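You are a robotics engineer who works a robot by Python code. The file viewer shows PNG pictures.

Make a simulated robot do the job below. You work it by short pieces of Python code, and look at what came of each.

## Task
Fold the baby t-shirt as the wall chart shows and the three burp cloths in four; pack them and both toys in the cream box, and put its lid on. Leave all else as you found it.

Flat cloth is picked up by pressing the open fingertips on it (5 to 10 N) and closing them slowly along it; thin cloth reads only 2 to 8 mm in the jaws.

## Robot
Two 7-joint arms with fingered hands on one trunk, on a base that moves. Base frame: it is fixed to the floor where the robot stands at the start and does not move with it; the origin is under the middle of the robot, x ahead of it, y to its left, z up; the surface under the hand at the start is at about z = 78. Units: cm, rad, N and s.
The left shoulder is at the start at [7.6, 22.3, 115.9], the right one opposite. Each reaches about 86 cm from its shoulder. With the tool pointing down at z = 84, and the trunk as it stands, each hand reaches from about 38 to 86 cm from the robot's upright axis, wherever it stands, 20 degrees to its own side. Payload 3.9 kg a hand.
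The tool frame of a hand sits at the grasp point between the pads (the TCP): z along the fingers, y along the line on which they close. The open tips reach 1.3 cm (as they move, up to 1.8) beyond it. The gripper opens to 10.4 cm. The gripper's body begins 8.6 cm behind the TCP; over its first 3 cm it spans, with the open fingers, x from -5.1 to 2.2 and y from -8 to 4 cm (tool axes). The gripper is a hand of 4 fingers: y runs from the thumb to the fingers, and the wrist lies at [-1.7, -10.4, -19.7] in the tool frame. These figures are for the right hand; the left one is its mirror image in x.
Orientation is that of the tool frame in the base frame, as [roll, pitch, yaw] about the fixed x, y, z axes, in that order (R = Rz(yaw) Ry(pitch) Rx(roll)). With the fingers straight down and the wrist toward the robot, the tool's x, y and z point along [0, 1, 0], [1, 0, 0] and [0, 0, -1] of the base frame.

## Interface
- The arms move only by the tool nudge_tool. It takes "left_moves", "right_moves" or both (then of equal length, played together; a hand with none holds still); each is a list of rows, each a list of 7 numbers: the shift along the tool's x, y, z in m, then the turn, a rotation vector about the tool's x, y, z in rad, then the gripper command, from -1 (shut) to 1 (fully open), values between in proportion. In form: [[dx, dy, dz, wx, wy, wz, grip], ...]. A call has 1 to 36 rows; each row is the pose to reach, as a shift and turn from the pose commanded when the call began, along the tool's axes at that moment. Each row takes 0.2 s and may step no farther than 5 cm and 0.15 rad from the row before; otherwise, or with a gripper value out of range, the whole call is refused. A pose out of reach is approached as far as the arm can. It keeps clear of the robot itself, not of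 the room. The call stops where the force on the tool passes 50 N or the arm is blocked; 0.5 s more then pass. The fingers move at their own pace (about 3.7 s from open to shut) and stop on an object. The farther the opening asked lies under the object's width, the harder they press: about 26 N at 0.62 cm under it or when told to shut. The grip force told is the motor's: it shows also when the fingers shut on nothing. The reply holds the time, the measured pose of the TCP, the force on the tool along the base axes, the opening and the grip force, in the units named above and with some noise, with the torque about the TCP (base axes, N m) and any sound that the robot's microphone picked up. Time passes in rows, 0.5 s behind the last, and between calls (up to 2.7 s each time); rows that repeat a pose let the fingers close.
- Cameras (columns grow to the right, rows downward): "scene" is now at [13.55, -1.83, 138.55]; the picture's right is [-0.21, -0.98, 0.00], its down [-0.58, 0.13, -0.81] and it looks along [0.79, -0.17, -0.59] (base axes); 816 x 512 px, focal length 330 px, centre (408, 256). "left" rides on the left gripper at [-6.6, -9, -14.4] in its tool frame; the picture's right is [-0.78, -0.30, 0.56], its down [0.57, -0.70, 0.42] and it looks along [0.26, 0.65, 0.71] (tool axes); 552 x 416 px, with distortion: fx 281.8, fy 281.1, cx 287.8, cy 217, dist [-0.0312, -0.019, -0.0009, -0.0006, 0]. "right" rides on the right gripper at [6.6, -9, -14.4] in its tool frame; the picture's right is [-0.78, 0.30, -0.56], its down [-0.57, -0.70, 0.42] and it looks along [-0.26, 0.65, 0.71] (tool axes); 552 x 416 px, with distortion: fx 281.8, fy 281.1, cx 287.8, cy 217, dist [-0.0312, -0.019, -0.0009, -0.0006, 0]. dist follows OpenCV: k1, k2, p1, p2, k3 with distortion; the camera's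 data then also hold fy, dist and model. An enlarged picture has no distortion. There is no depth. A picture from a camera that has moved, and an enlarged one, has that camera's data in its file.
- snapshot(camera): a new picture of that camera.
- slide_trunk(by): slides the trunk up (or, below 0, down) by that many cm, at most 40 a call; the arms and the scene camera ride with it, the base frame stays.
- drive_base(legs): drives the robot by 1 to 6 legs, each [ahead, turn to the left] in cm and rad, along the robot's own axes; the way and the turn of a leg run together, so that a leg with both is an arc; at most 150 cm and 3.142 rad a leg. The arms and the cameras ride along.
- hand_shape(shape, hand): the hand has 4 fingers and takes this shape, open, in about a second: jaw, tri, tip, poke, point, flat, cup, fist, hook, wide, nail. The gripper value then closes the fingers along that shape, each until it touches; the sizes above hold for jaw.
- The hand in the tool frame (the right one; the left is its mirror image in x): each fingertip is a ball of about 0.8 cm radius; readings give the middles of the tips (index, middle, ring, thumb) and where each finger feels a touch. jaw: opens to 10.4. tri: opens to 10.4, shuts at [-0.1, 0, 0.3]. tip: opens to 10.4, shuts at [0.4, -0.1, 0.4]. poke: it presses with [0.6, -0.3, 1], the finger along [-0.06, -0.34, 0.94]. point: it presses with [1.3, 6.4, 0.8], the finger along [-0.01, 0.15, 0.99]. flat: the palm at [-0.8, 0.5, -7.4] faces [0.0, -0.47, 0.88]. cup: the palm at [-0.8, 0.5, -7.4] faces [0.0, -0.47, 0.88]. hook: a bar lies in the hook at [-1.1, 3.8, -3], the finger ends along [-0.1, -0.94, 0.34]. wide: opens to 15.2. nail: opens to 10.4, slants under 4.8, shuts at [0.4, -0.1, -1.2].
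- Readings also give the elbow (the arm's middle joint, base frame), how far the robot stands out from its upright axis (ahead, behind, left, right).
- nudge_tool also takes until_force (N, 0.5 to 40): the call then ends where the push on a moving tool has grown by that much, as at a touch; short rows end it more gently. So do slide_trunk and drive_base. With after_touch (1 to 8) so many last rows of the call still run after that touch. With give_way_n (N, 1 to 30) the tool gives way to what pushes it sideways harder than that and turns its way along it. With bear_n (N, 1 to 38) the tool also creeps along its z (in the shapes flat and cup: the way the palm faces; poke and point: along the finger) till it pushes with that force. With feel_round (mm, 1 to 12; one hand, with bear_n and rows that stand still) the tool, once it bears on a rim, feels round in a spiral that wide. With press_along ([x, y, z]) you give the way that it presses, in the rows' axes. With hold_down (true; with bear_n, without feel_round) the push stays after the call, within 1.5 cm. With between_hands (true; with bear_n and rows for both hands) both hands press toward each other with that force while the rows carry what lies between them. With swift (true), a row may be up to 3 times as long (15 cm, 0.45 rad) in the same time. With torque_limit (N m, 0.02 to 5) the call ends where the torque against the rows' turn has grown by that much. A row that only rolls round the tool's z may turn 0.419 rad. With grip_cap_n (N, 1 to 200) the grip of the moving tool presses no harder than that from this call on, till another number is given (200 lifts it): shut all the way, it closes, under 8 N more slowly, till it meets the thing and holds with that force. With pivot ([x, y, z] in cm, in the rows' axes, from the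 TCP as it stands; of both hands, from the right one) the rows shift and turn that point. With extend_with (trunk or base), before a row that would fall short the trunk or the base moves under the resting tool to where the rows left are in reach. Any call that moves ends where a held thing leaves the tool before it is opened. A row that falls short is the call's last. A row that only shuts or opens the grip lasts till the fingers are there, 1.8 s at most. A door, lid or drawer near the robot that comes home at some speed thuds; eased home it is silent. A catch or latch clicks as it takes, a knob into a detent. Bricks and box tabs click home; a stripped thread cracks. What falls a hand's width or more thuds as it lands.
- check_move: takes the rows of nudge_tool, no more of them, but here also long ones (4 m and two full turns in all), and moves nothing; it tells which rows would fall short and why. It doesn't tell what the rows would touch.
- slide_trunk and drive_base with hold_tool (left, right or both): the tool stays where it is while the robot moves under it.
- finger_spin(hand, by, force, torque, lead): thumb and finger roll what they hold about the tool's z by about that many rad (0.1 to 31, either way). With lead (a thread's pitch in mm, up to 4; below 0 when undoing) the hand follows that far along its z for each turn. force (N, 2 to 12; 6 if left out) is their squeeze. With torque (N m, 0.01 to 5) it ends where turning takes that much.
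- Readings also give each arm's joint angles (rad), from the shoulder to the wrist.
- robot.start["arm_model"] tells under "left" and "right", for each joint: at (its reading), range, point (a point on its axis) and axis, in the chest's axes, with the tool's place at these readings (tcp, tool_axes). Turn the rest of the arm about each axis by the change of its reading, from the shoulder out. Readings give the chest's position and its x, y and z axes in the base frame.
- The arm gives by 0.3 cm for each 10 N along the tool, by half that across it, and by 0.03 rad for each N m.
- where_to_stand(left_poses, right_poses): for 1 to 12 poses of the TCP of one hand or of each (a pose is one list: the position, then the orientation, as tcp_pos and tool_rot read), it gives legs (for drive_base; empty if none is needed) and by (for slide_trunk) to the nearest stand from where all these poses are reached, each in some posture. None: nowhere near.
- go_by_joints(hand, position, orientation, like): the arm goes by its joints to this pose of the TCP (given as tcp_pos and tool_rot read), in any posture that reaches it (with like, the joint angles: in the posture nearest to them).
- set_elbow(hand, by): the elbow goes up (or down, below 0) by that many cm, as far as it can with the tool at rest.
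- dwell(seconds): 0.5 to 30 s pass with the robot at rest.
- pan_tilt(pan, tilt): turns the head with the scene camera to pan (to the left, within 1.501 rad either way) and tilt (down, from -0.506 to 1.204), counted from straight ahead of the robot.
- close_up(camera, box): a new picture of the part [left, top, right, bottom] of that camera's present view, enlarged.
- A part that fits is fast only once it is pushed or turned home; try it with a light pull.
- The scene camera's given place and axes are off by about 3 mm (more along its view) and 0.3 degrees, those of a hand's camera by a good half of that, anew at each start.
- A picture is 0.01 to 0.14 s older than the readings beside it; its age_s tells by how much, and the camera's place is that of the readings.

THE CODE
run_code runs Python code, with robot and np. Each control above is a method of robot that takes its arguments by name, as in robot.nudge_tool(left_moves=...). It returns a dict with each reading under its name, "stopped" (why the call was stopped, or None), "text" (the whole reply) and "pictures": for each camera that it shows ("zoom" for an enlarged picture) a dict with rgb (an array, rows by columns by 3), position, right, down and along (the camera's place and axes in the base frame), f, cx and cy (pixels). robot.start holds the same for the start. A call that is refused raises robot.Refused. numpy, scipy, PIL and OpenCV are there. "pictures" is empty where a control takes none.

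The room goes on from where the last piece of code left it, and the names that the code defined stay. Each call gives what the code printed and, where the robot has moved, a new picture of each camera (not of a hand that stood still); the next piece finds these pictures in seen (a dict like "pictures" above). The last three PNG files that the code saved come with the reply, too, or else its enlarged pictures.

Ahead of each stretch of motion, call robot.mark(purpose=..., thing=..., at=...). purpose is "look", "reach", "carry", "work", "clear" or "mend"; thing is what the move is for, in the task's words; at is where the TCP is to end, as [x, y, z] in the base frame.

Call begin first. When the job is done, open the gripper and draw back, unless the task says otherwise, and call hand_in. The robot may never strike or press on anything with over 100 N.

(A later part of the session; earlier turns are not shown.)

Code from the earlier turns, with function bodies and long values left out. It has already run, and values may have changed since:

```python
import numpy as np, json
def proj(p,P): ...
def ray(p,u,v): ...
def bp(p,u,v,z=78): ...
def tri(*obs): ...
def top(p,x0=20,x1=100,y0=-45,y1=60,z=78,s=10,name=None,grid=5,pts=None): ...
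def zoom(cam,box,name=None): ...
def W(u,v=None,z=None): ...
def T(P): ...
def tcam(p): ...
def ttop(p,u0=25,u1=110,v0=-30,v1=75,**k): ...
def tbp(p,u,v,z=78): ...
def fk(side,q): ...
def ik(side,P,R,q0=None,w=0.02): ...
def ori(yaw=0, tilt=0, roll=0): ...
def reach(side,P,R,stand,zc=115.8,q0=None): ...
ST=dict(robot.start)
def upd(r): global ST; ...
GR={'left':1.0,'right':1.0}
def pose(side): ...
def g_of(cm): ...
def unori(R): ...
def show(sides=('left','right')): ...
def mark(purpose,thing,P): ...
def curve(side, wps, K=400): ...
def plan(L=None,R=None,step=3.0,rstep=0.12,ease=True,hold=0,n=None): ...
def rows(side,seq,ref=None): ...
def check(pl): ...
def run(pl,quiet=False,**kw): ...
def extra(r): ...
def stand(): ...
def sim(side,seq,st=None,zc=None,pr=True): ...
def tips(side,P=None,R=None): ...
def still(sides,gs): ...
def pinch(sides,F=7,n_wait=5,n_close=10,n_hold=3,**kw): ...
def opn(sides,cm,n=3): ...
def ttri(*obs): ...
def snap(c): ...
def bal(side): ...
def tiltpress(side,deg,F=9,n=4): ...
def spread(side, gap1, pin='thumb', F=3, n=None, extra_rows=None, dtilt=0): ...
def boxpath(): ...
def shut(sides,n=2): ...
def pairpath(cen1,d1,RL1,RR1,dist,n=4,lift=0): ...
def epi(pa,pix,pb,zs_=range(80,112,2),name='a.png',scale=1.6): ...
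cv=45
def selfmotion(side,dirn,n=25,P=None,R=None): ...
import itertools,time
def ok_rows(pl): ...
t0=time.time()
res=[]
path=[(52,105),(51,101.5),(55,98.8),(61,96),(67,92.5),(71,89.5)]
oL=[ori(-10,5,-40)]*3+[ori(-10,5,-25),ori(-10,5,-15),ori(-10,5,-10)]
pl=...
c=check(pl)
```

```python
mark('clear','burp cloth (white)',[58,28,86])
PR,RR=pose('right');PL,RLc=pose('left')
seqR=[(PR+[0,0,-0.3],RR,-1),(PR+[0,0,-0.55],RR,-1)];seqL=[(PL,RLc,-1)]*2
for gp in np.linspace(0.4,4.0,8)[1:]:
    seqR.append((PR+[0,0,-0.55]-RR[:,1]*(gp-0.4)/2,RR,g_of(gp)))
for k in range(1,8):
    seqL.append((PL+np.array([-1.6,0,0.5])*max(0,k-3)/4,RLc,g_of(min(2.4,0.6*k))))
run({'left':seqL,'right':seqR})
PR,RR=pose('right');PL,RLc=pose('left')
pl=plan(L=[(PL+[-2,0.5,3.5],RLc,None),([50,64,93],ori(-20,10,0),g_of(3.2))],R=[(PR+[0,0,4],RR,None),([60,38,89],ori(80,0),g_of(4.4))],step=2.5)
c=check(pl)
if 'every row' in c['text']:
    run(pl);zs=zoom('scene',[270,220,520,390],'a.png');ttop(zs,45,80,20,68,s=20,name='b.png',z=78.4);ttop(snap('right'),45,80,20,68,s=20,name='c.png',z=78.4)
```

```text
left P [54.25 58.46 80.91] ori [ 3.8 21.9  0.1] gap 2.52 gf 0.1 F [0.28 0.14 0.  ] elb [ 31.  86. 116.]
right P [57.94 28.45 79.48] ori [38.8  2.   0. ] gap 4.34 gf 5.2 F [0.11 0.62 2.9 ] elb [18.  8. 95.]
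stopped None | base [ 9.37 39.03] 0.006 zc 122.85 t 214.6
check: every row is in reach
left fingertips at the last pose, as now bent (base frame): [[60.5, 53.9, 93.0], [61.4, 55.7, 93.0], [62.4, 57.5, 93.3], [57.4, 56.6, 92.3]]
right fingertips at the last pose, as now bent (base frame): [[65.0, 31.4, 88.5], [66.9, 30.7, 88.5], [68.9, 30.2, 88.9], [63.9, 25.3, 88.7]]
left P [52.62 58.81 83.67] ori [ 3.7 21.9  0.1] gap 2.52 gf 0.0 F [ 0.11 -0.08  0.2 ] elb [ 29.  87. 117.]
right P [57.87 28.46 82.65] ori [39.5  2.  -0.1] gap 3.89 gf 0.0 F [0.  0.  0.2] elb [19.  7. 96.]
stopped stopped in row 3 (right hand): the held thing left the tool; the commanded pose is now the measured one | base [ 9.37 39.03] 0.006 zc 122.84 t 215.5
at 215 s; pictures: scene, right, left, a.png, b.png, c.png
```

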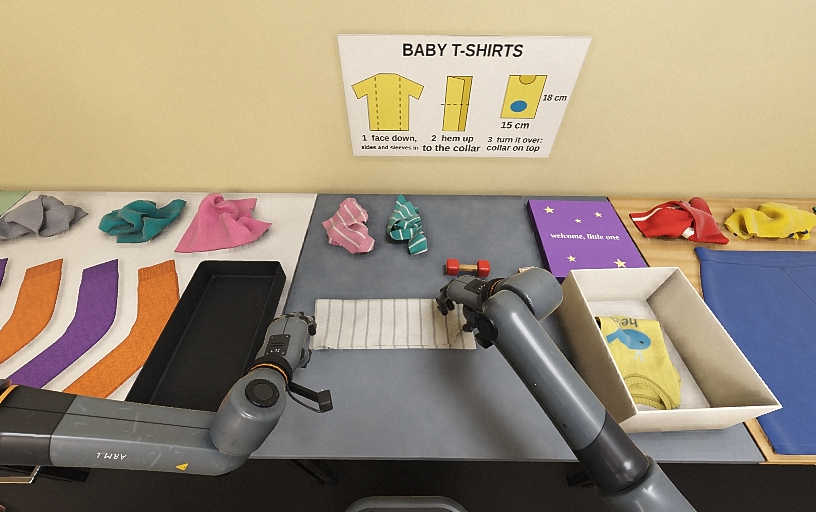

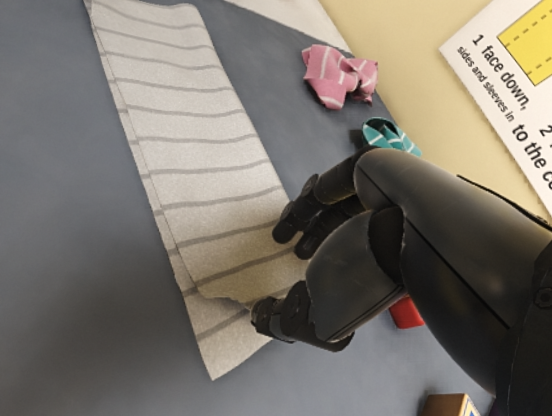

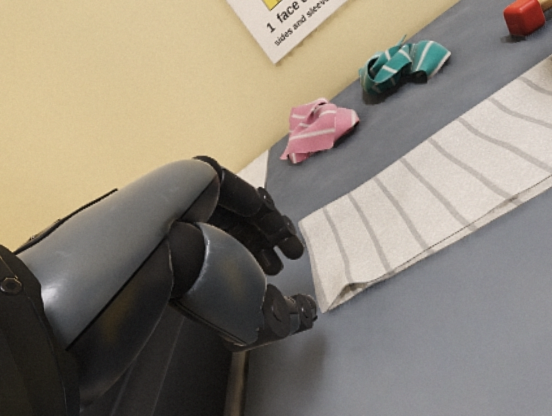

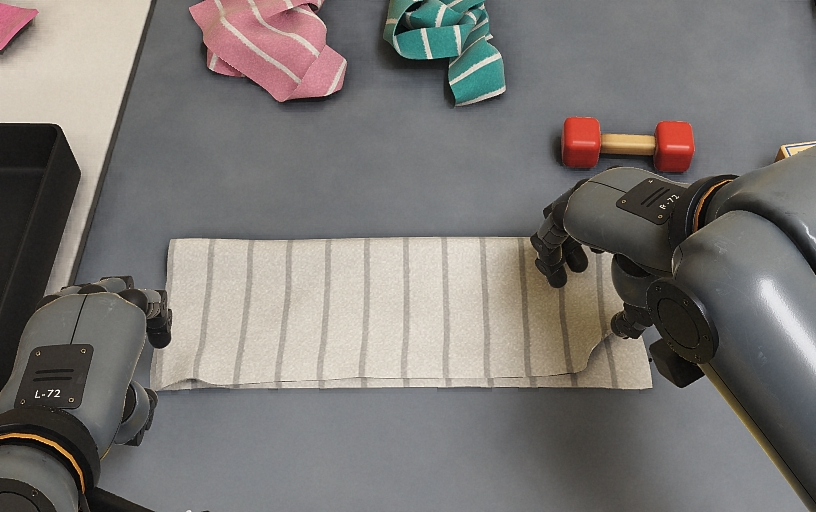

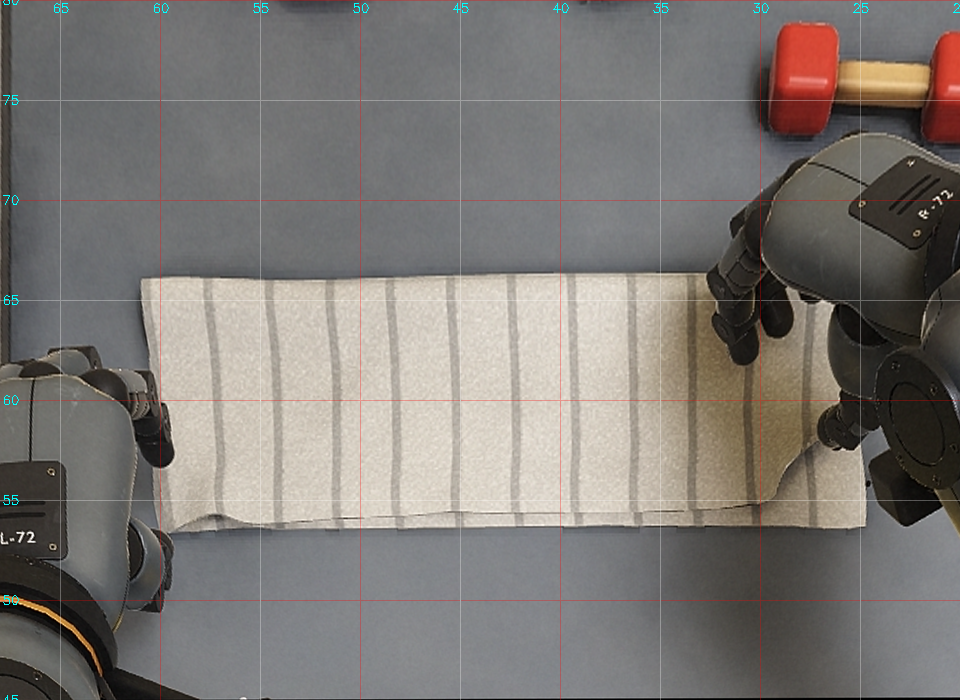

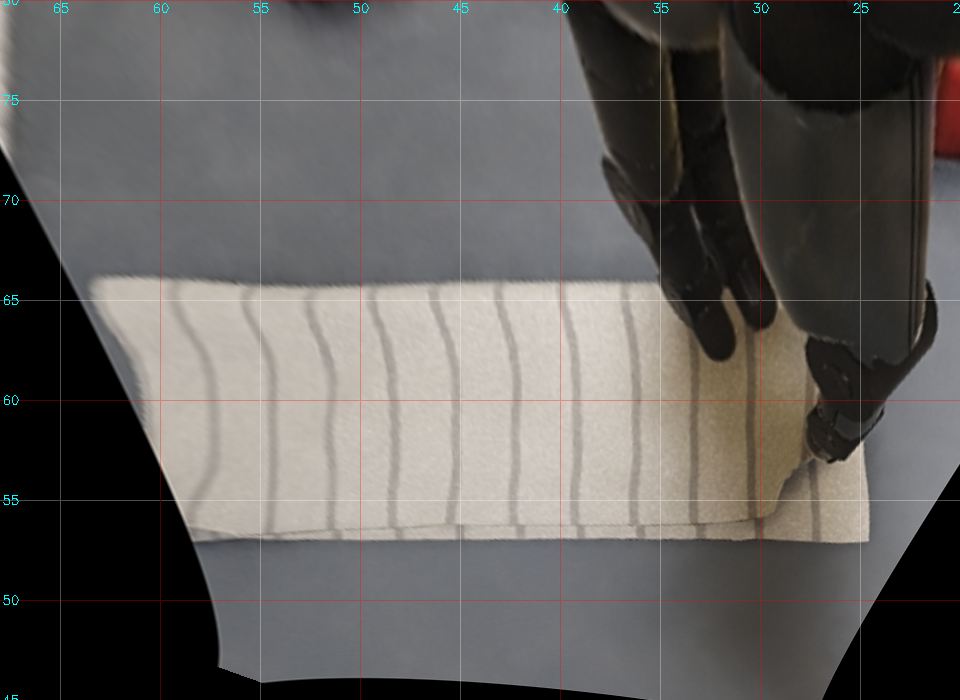

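```python
GR['right']=g_of(3.9);GR['left']=g_of(2.5)
zoom('right',[160,250,320,390],'a.png');zoom('scene',[435,310,490,355],'b.png');zoom('left',[440,70,552,210],'c.png')
```

```text
at 215 s; pictures: a.png, b.png, c.png
```

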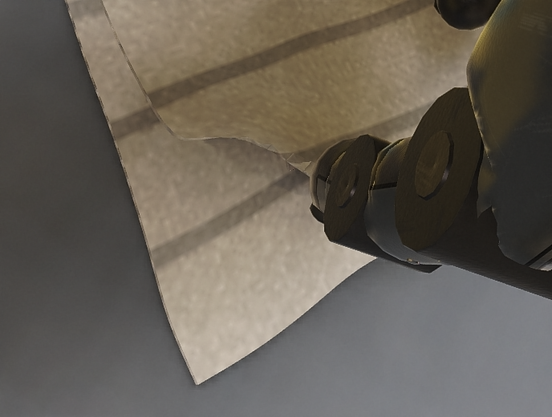

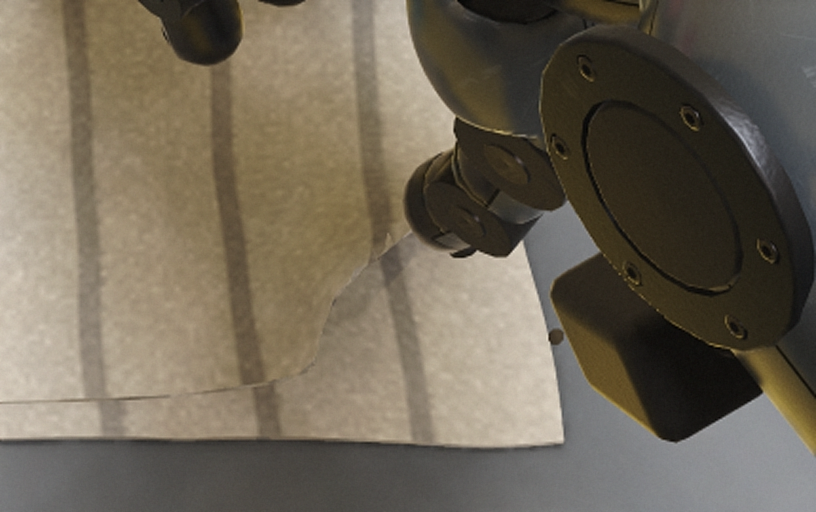

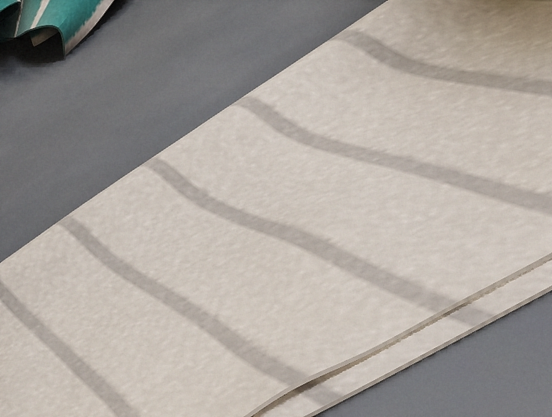

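```python
mark('reach','burp cloth (white)',[60,38,88])
PL,RLc=pose('left')
pl=plan(L=[([50,64,93],ori(-20,10,0),g_of(3.2))],R=[([60,38,88],ori(75,0),g_of(4.4))],step=2.5)
c=check(pl)
if 'every row' in c['text']:
    run(pl);zs=zoom('scene',[435,300,490,355],'b.png');zl=zoom('left',[380,20,552,200],'c.png');zr=zoom('right',[100,250,400,416],'a.png')
```

```text
check: every row is in reach
left fingertips at the last pose, as now bent (base frame): [[60.5, 53.9, 93.1], [61.3, 55.7, 93.1], [62.3, 57.5, 93.4], [57.4, 56.7, 92.4]]
right fingertips at the last pose, as now bent (base frame): [[65.4, 31.5, 87.6], [67.2, 30.7, 87.6], [69.1, 29.8, 88.0], [63.9, 26.0, 87.7]]
left P [50.05 63.97 93.06] ori [-19.9  10.1  -0.2] gap 3.22 gf 0.0 F [ 0.   0.  -0.1] elb [ 18.  89. 132.]
right P [59.96 38.01 88.04] ori [75.   0.1  0. ] gap 4.31 gf 0.1 F [ 0.28  0.14 -0.1 ] elb [31.  8. 99.]
stopped None | base [ 9.37 39.03] 0.006 zc 122.85 t 217.7
at 218 s; pictures: scene, right, left, b.png, c.png, a.png
```

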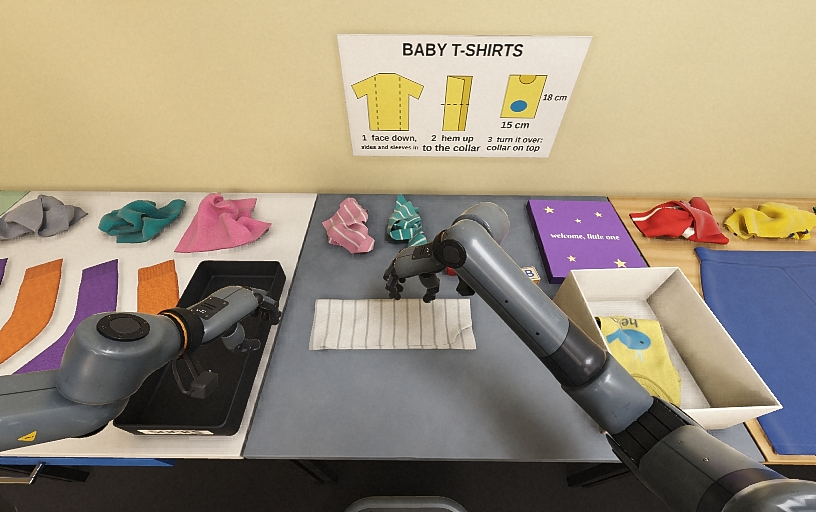

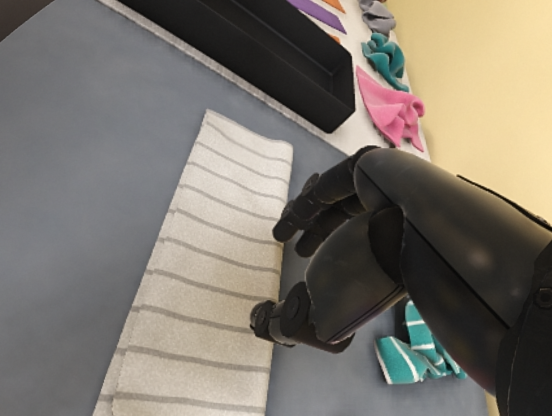

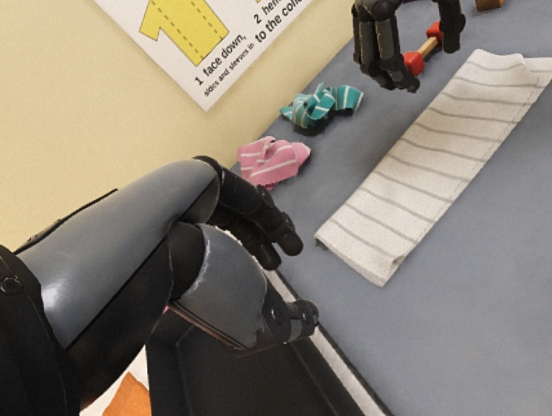

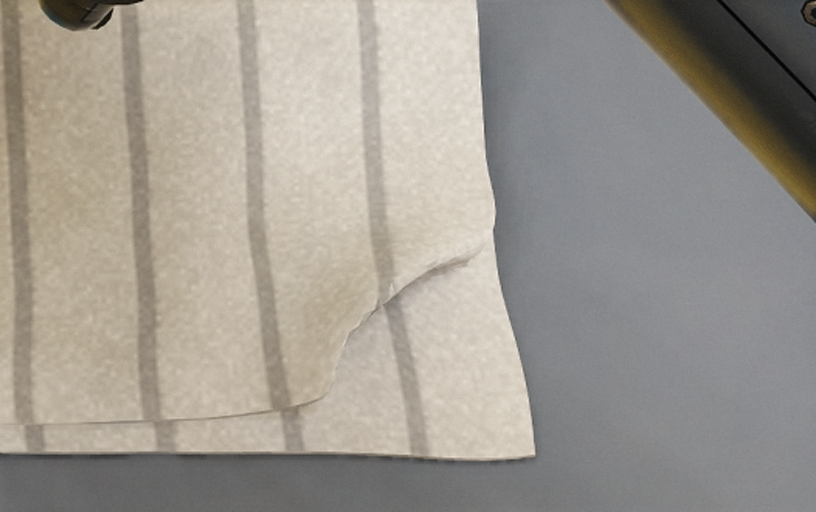

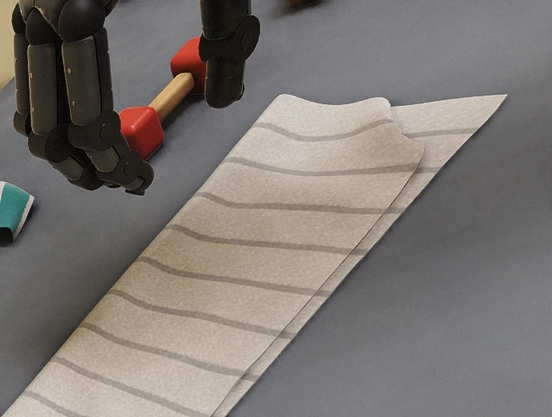

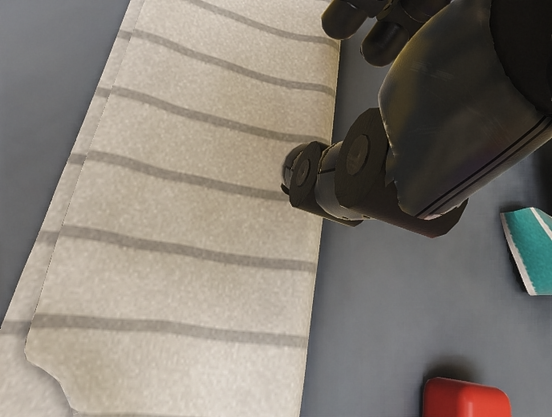

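```python
mark('reach','burp cloth (white)',[59.6,42.35,79.3])
run(plan(R=[([59.6,42.2,83],ori(89,-0.5),g_of(4.6)),([59.6,42.35,79.7],ori(90,-0.5),g_of(4.6))],step=2.0))
r=upd(robot.nudge_tool(**still(['right'],[GR['right']]*4),bear_n=8));show(['right']);bal('right')
ttop(snap('right'),48,72,30,62,s=30,name='a.png',z=78.4,grid=2,pts=tips('right'))
```

```text
right P [59.63 42.34 79.62] ori [90.  -0.6 -0. ] gap 4.48 gf 0.1 F [0.08 0.11 0.3 ] elb [33. 11. 99.]
stopped None | base [ 9.37 39.03] 0.006 zc 122.85 t 219.7
right P [59.61 42.42 79.48] ori [90.  -0.1 -0.1] gap 4.48 gf 0.1 F [-0.5  -1.39  8.8 ] elb [33. 11. 99.]
stopped None | base [ 9.37 39.03] 0.006 zc 122.87 t 220.9
right Fz 8.8 centre of push in tool x,y [0.9 2.2] {} [[0.85, 3.04, 0.44], [-1.11, 3.01, 0.44], [-3.21, 3.02, 0.0], [0.04, -3.12, 0.24]]
at 221 s; pictures: scene, right, a.png
```

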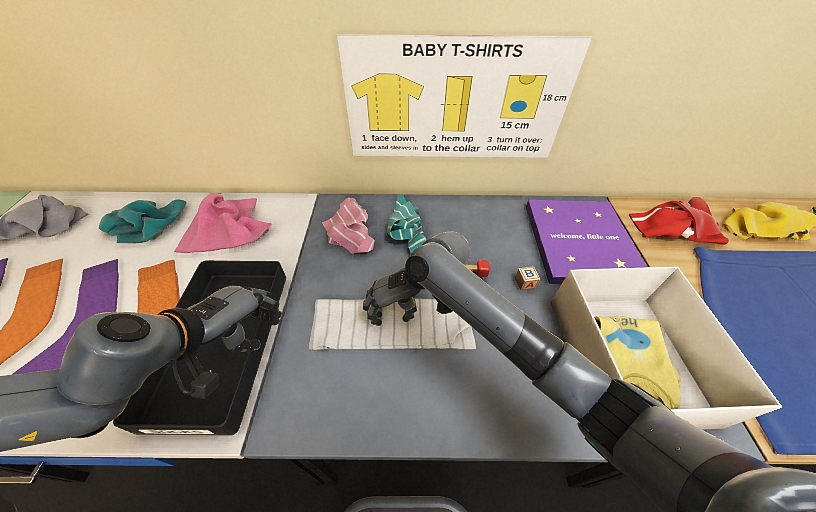

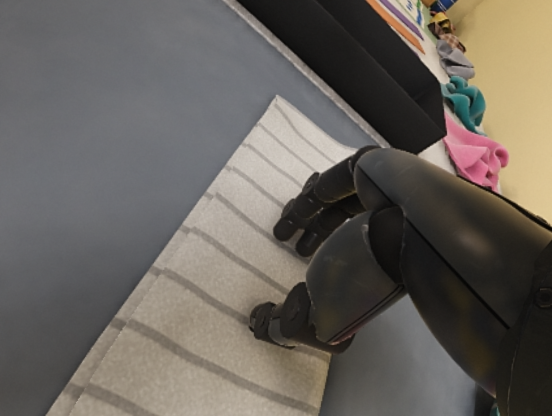

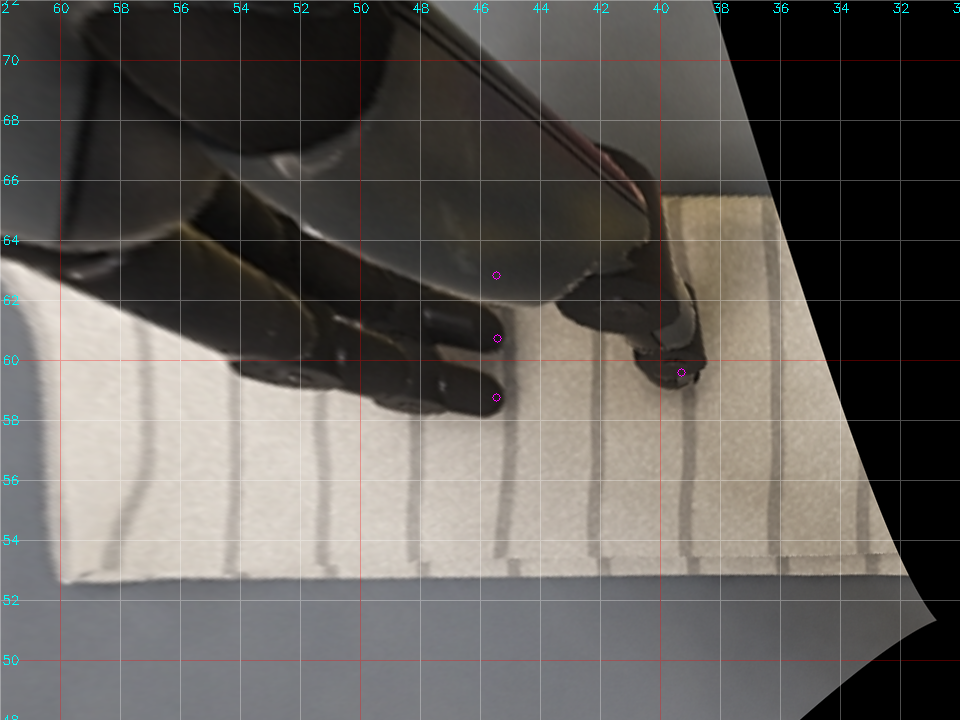

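```python
def close_press(side,F=8,dtilt=0,n=9):
    a=float(-np.radians(dtilt))
    gs=[GR[side]]+list(np.linspace(GR[side],-1,n+1)[1:])+[-1]*2
    r=upd(robot.nudge_tool(**{side+'_moves':[[0,0,0,a,0,0,float(g)] for g in gs]},bear_n=F));GR[side]=-1.0;show([side]);bal(side)
mark('work','burp cloth (white)',[58,40,99])
close_press('right',8,0.8)
zoom('right',[130,150,380,400],'a.png')
run(plan(R=[([59.6,42.4,84],ori(90),None),([59.3,42,93],ori(88),None),([57,39,100],ori(70),None)],step=2.2))
zoom('left',[300,0,552,250],'b.png');zoom('scene',[340,200,520,370],'c.png')
```

```text
right P [59.66 42.56 79.43] ori [90.1  0.7 -0.2] gap 0.87 gf 26.0 F [-0.59  0.52  9.9 ] elb [33. 11. 99.]
stopped None | base [ 9.37 39.03] 0.006 zc 122.87 t 225.4
right Fz 9.9 centre of push in tool x,y [-0.1  0.8] {} [[0.84, 1.21, 0.42], [-1.13, 1.35, 0.43], [-3.04, 0.83, -0.01], [0.04, -0.35, 0.0]]
right P [57.07 38.94 99.53] ori [69.9 -0.7  0.1] gap 0.62 gf 26.2 F [-0.05  0.3  -0.2 ] elb [ 34.   8. 100.]
stopped None | base [ 9.37 39.03] 0.006 zc 122.79 t 228.5
at 229 s; pictures: scene, right, a.png, b.png, c.png
```

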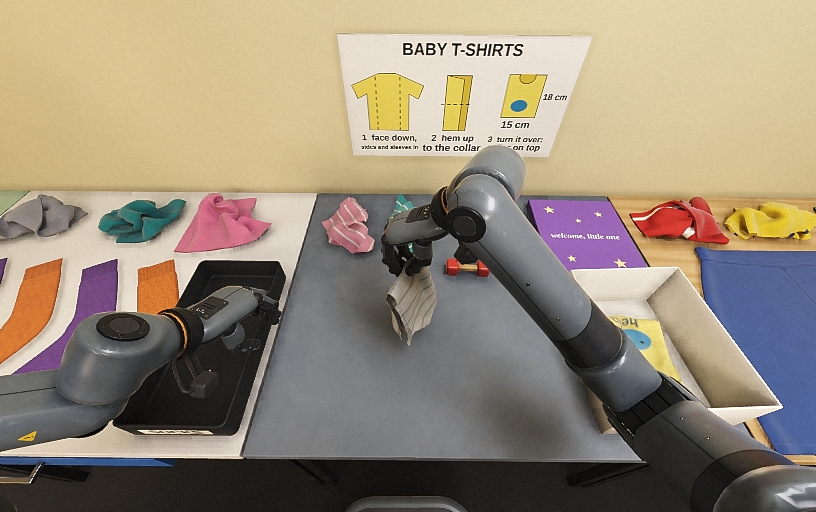

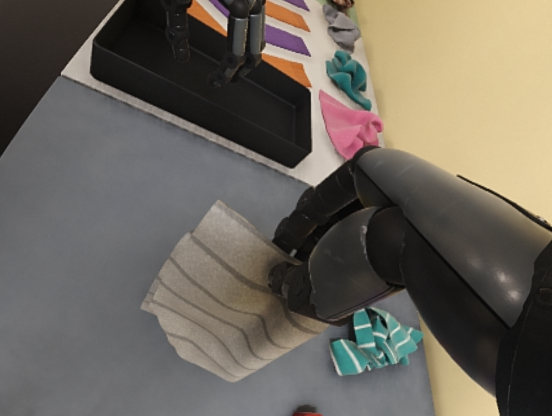

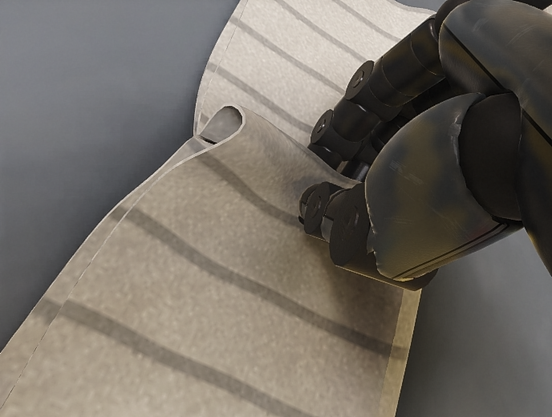

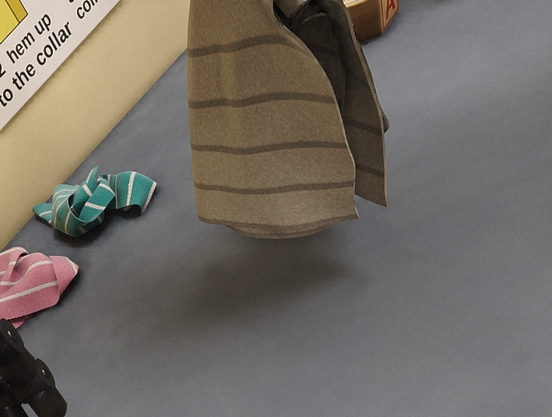

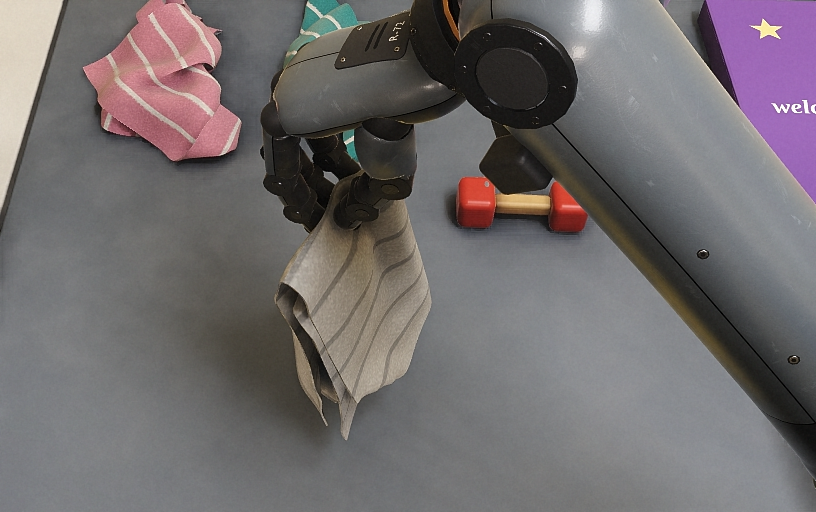

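```python
zoom('right',[120,220,270,395],'a.png');zoom('left',[440,20,500,125],'b.png');zoom('scene',[380,295,440,352],'c.png')
```

```text
at 229 s; pictures: a.png, b.png, c.png
```

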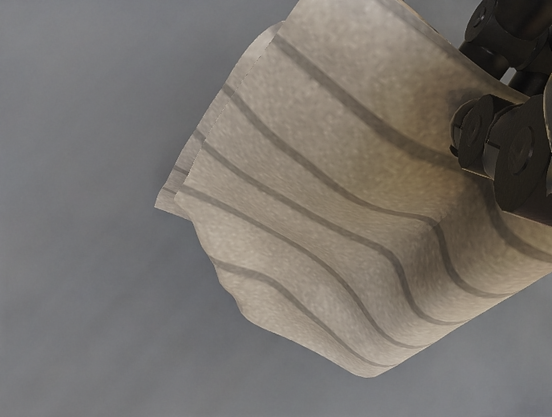

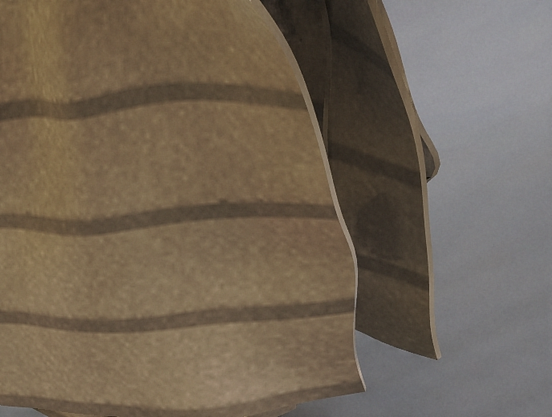

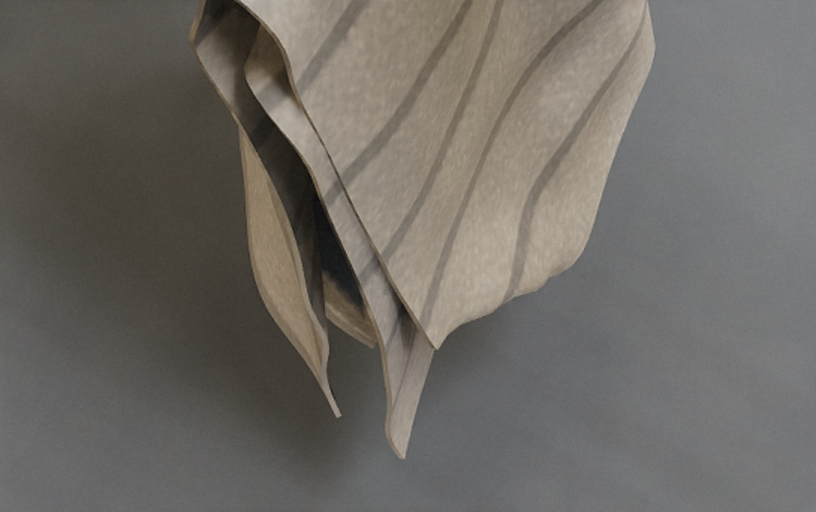

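```python
mark('mend','burp cloth (white)',[58,45,90])
RL=ori(0,0,-65)
pl=plan(L=[([56,50,91.5],RL,g_of(6))],R=[([58,34,106],ori(5,0),None)],step=2.5,rstep=0.11)
c=check(pl)
if 'every row' in c['text']:
    run(pl);print(ST['left_joint angles']);zs=zoom('scene',[350,240,490,350],'a.png');zl=zoom('left',[240,100,480,400],'b.png')
```

```text
check: every row is in reach
left fingertips at the last pose, as now bent (base frame): [[65.0, 39.9, 92.1], [65.2, 40.7, 90.3], [65.4, 41.9, 88.5], [60.4, 41.1, 91.3]]
right fingertips at the last pose, as now bent (base frame): [[63.7, 25.6, 105.6], [63.5, 23.7, 105.6], [62.8, 21.9, 105.9], [62.0, 24.9, 106.0]]
left P [55.97 50.03 91.4 ] ori [ -0.2  -0.2 -65. ] gap 5.82 gf 0.1 F [-0.02  0.1   0.6 ] elb [ 17.  86. 108.]
right P [ 57.97  34.02 106.07] ori [5.1 0.1 0.2] gap 0.59 gf 26.1 F [-0.24  0.27 -0.1 ] elb [ 35.  12. 100.]
stopped None | base [ 9.37 39.03] 0.006 zc 122.84 t 232.6
[-0.054, 1.084, -0.658, 1.923, -0.586, 0.218, 2.613]
at 234 s; pictures: scene, right, left, a.png, b.png
```

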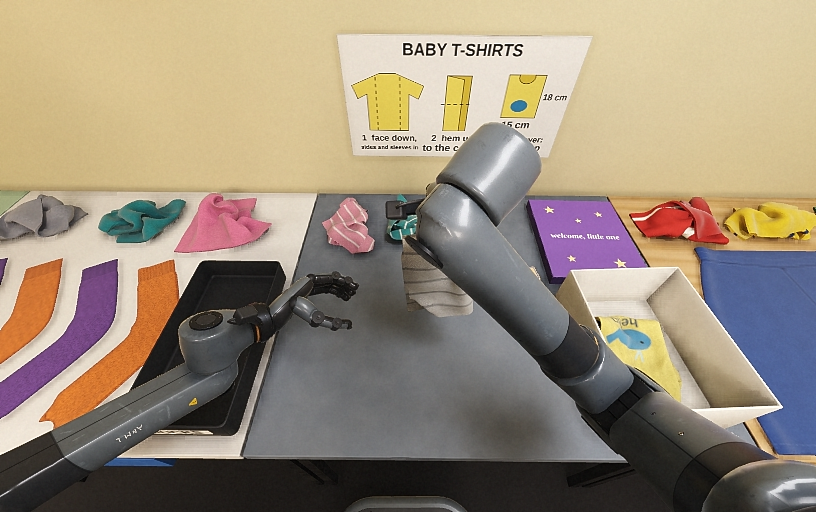

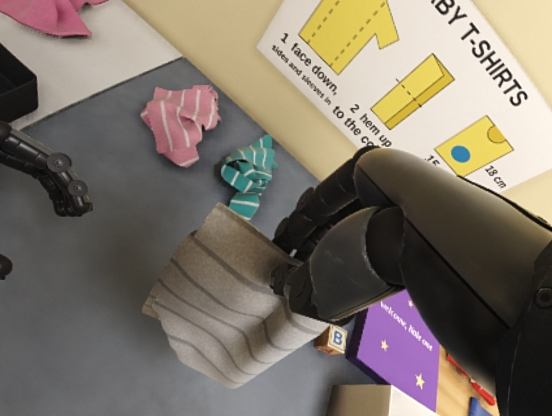

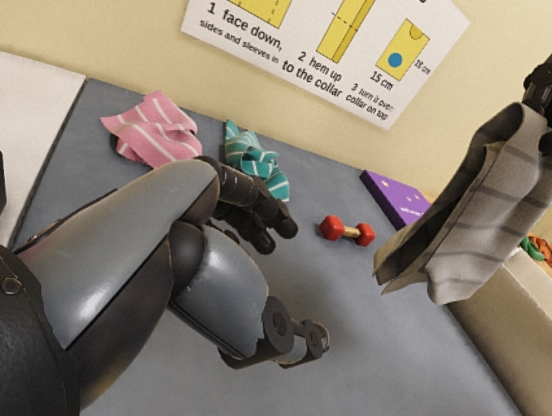

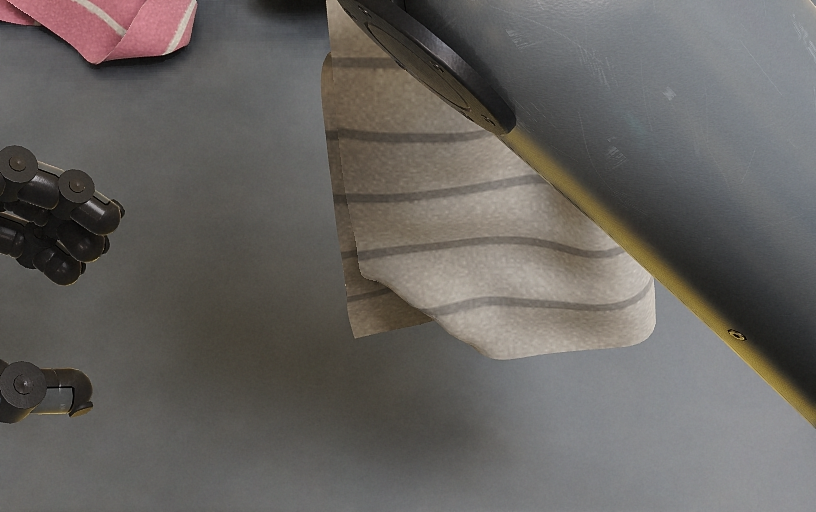

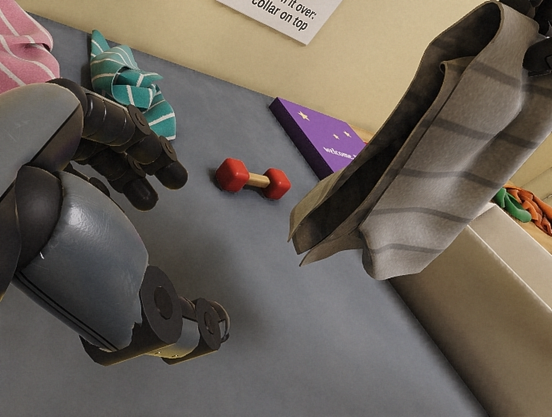

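```python
zl2=zoom('left',[355,215,475,315],'b.png')
pr=snap('right')
print('B',ttri((zs,355,338),(zl,300,266)),ttri((pr,142,311),(zl,300,266)))
print('ear end',ttri((zs,361,275),(zl,358,229)))
```

```text
B (array([55.59, 39.05, 89.38]), array([0.13, 0.13])) (array([55.49, 39.01, 89.28]), array([0., 0.]))
ear end (array([55.32, 38.8 , 94.1 ]), array([0.28, 0.28]))
at 234 s; pictures: b.png
```

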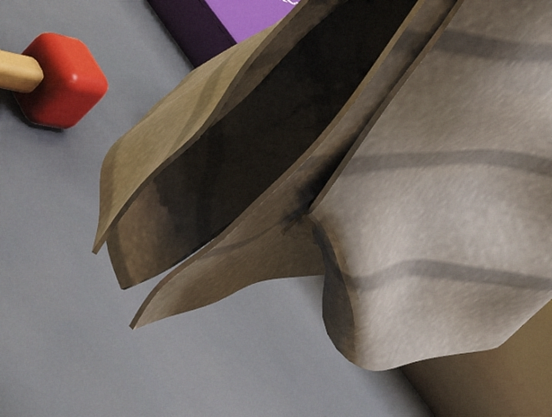

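```python
mark('mend','burp cloth (white)',[62.5,38.5,91.5])
run(plan(L=[([56.3,43,91],RL,g_of(5.5)),([56.3,38.1,90.5],RL,g_of(5))],step=2.2))
shut(['left'],1)
pl=plan(L=[([62.5,38.7,91.6],RL,None)],R=[([55,34,104.7],ori(5,0),None)],step=1.6)
c=check(pl)
if 'every row' in c['text']:
    run(pl);zs=zoom('scene',[350,240,490,350],'a.png');zl=zoom('left',[260,160,520,416],'b.png')
```

```text
left P [56.28 38.08 90.53] ori [ -0.1  -0.2 -64.9] gap 5.01 gf 0.0 F [0.27 0.24 0.4 ] elb [ 24.  82. 104.]
stopped None | base [ 9.37 39.03] 0.006 zc 122.83 t 235.6
left P [56.29 38.06 90.57] ori [ -0.1  -0.2 -65. ] gap 0.0 gf 26.1 F [0.4  0.06 1.2 ] elb [ 24.  82. 104.]
stopped None | base [ 9.37 39.03] 0.006 zc 122.83 t 238.7
check: every row is in reach
left fingertips at the last pose, as now bent (base frame): [[68.1, 28.1, 92.1], [67.9, 28.8, 90.4], [67.9, 29.9, 88.9], [66.8, 28.7, 91.2]]
right fingertips at the last pose, as now bent (base frame): [[60.8, 26.1, 104.3], [60.6, 24.2, 104.3], [59.9, 22.3, 104.6], [59.1, 25.3, 104.7]]
left P [62.47 38.75 91.56] ori [  0.    0.3 -65.1] gap 0.0 gf 26.0 F [-0.07 -0.21  0.6 ] elb [ 28.  82. 105.]
right P [ 55.01  34.15 104.73] ori [5.1 0.1 0.2] gap 0.59 gf 26.1 F [ 0.24  0.44 -0.2 ] elb [33. 11. 99.]
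stopped None | base [ 9.37 39.03] 0.006 zc 122.87 t 241.1
at 242 s; pictures: scene, right, left, a.png, b.png
```

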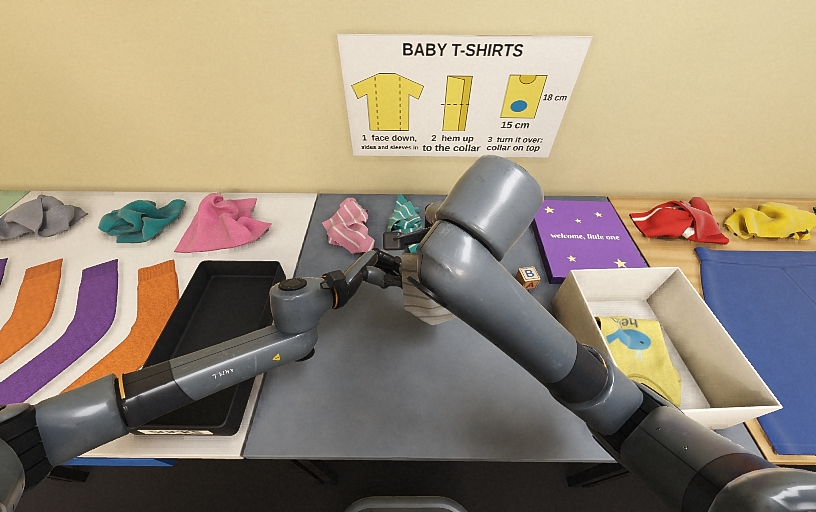

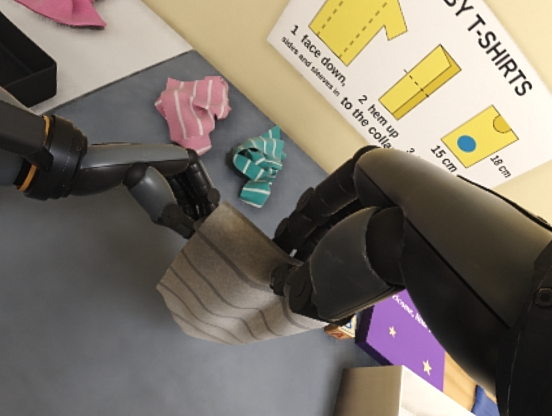

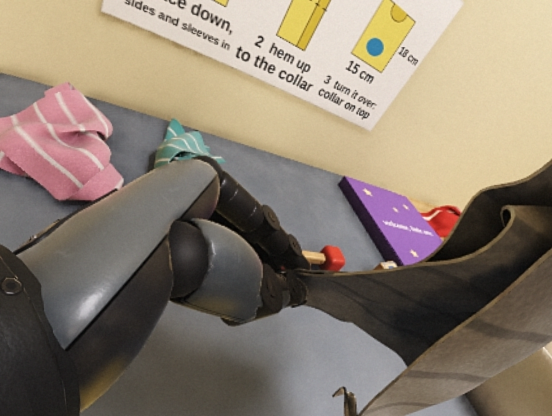

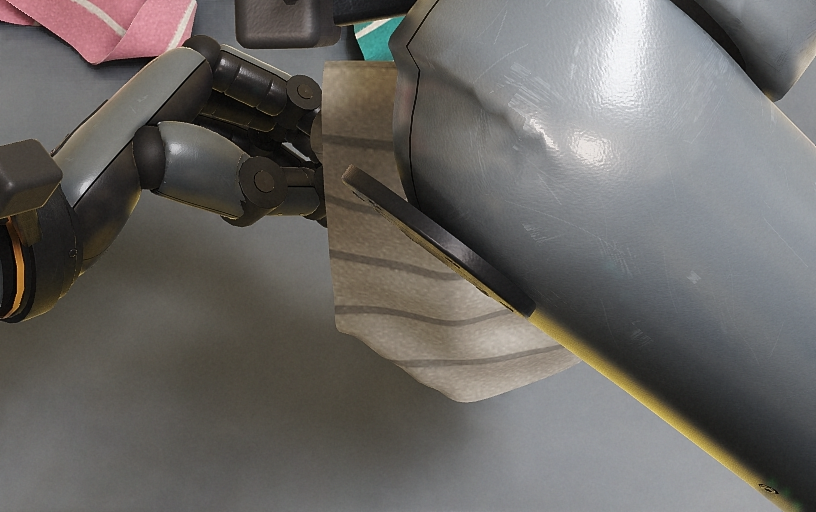

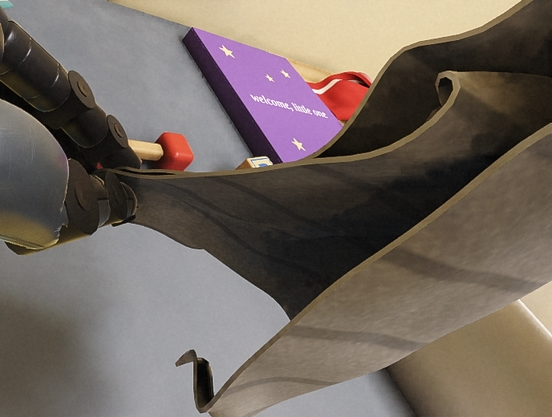

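```python
pr=snap('right');zl2=zoom('left',[310,360,400,416],'b.png');zr=zoom('right',[130,230,260,360],'a.png')
print('ear end',ttri((zs,338,330),(zl,203,412)),ttri((pr,157,288),(zl,203,412)))
print('ear far',ttri((zs,462,402),(pr,187,338)))
for v in (39,38,37,36,35,34):
    d=ray(tcam(zl),176,365);o=tcam(zl)['position'];print('tip if v',v,(o+d*(v-o[1])/d[1]).round(1), 'bend',(lambda d:(o+d*(v-o[1])/d[1]).round(1))(ray(tcam(zl),195,350)))
print(tips('left').round(1))
```

```text
ear end (array([53.94, 39.67, 92.99]), array([0.05, 0.05])) (array([53.84, 39.48, 92.73]), array([0.16, 0.16]))
ear far (array([52.01, 34.73, 90.98]), array([0.2, 0.2]))
tip if v 39 [55.3 39.  91.9] bend [55.4 39.  92.9]
tip if v 38 [55.5 38.  90.7] bend [55.6 38.  91.8]
tip if v 37 [55.7 37.  89.5] bend [55.8 37.  90.7]
tip if v 36 [55.9 36.  88.3] bend [56.  36.  89.6]
tip if v 35 [56.1 35.  87.1] bend [56.2 35.  88.6]
tip if v 34 [56.3 34.  85.9] bend [56.4 34.  87.5]
[[63.  38.1 92. ]
 [62.8 38.7 90.4]
 [62.6 39.9 88.9]
 [61.7 38.4 91.2]]
at 242 s; pictures: b.png, a.png
```

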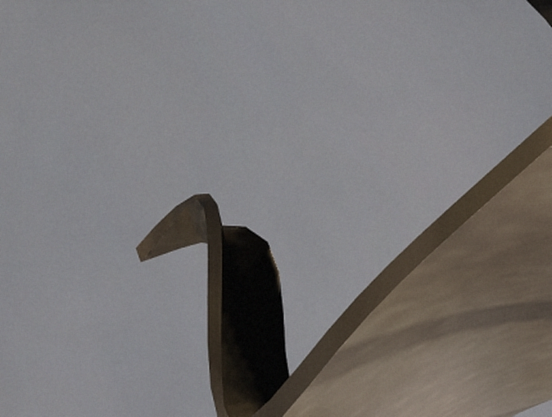

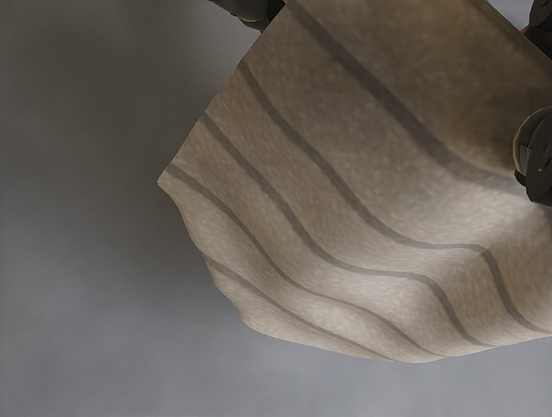

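```python
mark('mend','burp cloth (white)',[53.8,37.6,89.4])
pl=plan(L=[([59.5,37.5,95],RL,None),([55.7,36.6,95.3],RL,None),([54.4,36.6,92.5],RL,None),([53.3,37.2,90.3],RL,None),([53.0,37.8,89.4],RL,None)],step=1.3)
c=check(pl)
if 'every row' in c['text']:
    run(pl);zs=zoom('scene',[350,240,490,350],'a.png');zl=zoom('left',[220,180,440,380],'b.png')
```

```text
check: every row is in reach
left fingertips at the last pose, as now bent (base frame): [[58.6, 28.6, 89.9], [58.4, 29.3, 88.2], [58.4, 30.4, 86.8], [57.3, 29.2, 89.1]]
left P [52.99 37.76 89.42] ori [ -0.2  -0.2 -64.9] gap 0.0 gf 26.1 F [ 0.33 -0.15  1.1 ] elb [ 21.  82. 103.]
stopped None | base [ 9.37 39.02] 0.006 zc 122.82 t 244.7
at 245 s; pictures: scene, left, a.png, b.png
```

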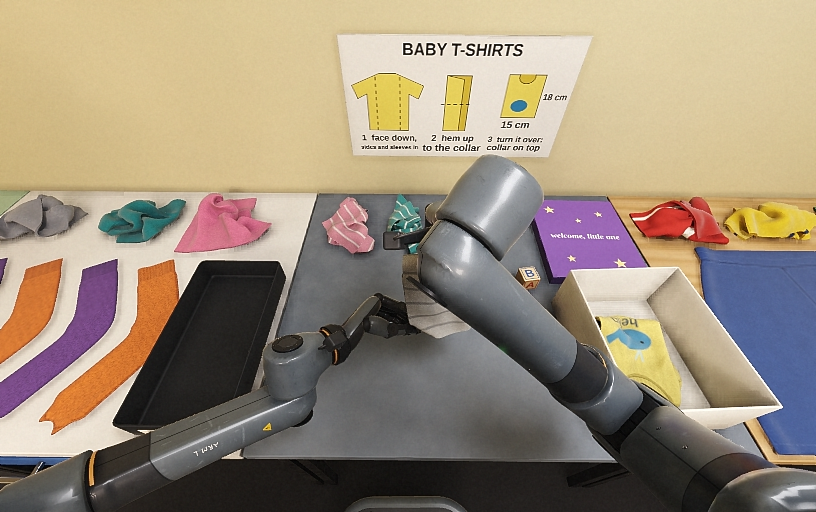

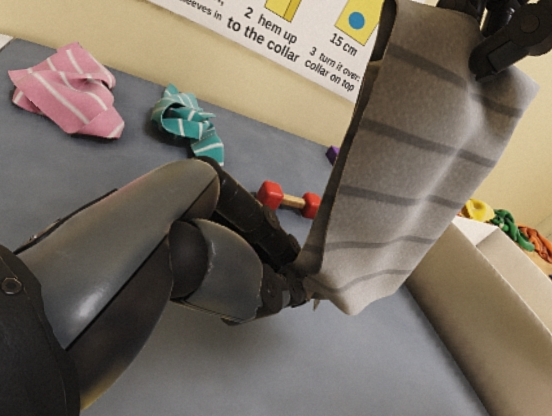

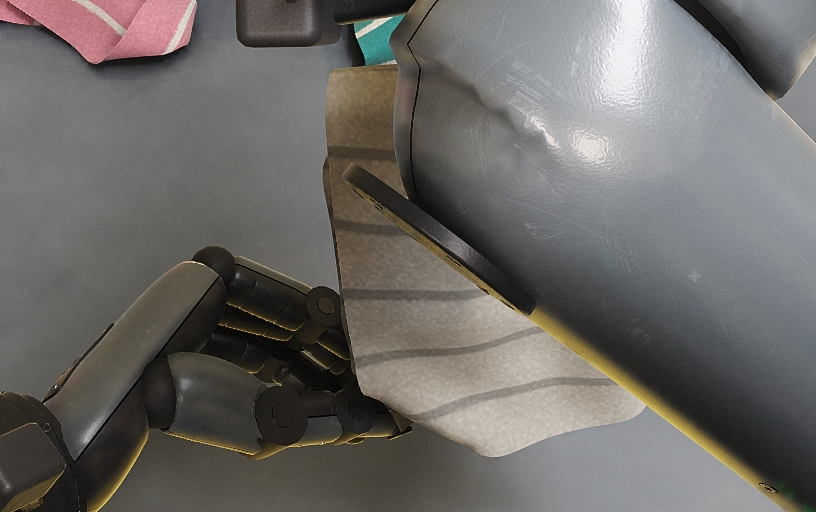

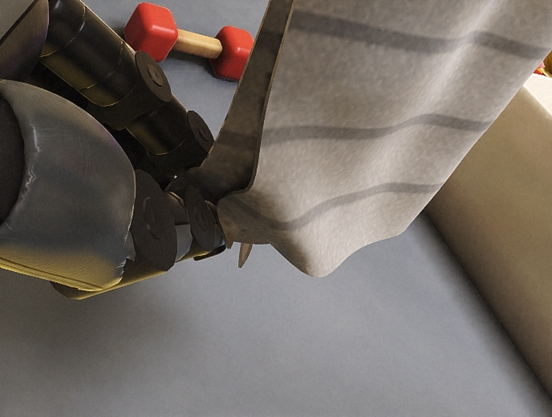

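```python
mark('clear','burp cloth (white)',[55,55,94])
opn(['left'],4.0,1)
pl=plan(L=[([53,42,89.5],RL,None),([55,52,93],ori(0,0,-55),g_of(3.2))],step=2.2)
run(pl);zs=zoom('scene',[350,240,490,350],'a.png');zl=zoom('left',[330,120,552,380],'b.png')
```

```text
left P [54.96 52.01 93.05] ori [  0.1   0.3 -54.8] gap 3.22 gf 0.0 F [ 0.03 -0.2   0.3 ] elb [ 19.  89. 115.]
stopped None | base [ 9.37 39.03] 0.006 zc 122.82 t 249.0
at 249 s; pictures: scene, left, a.png, b.png
```

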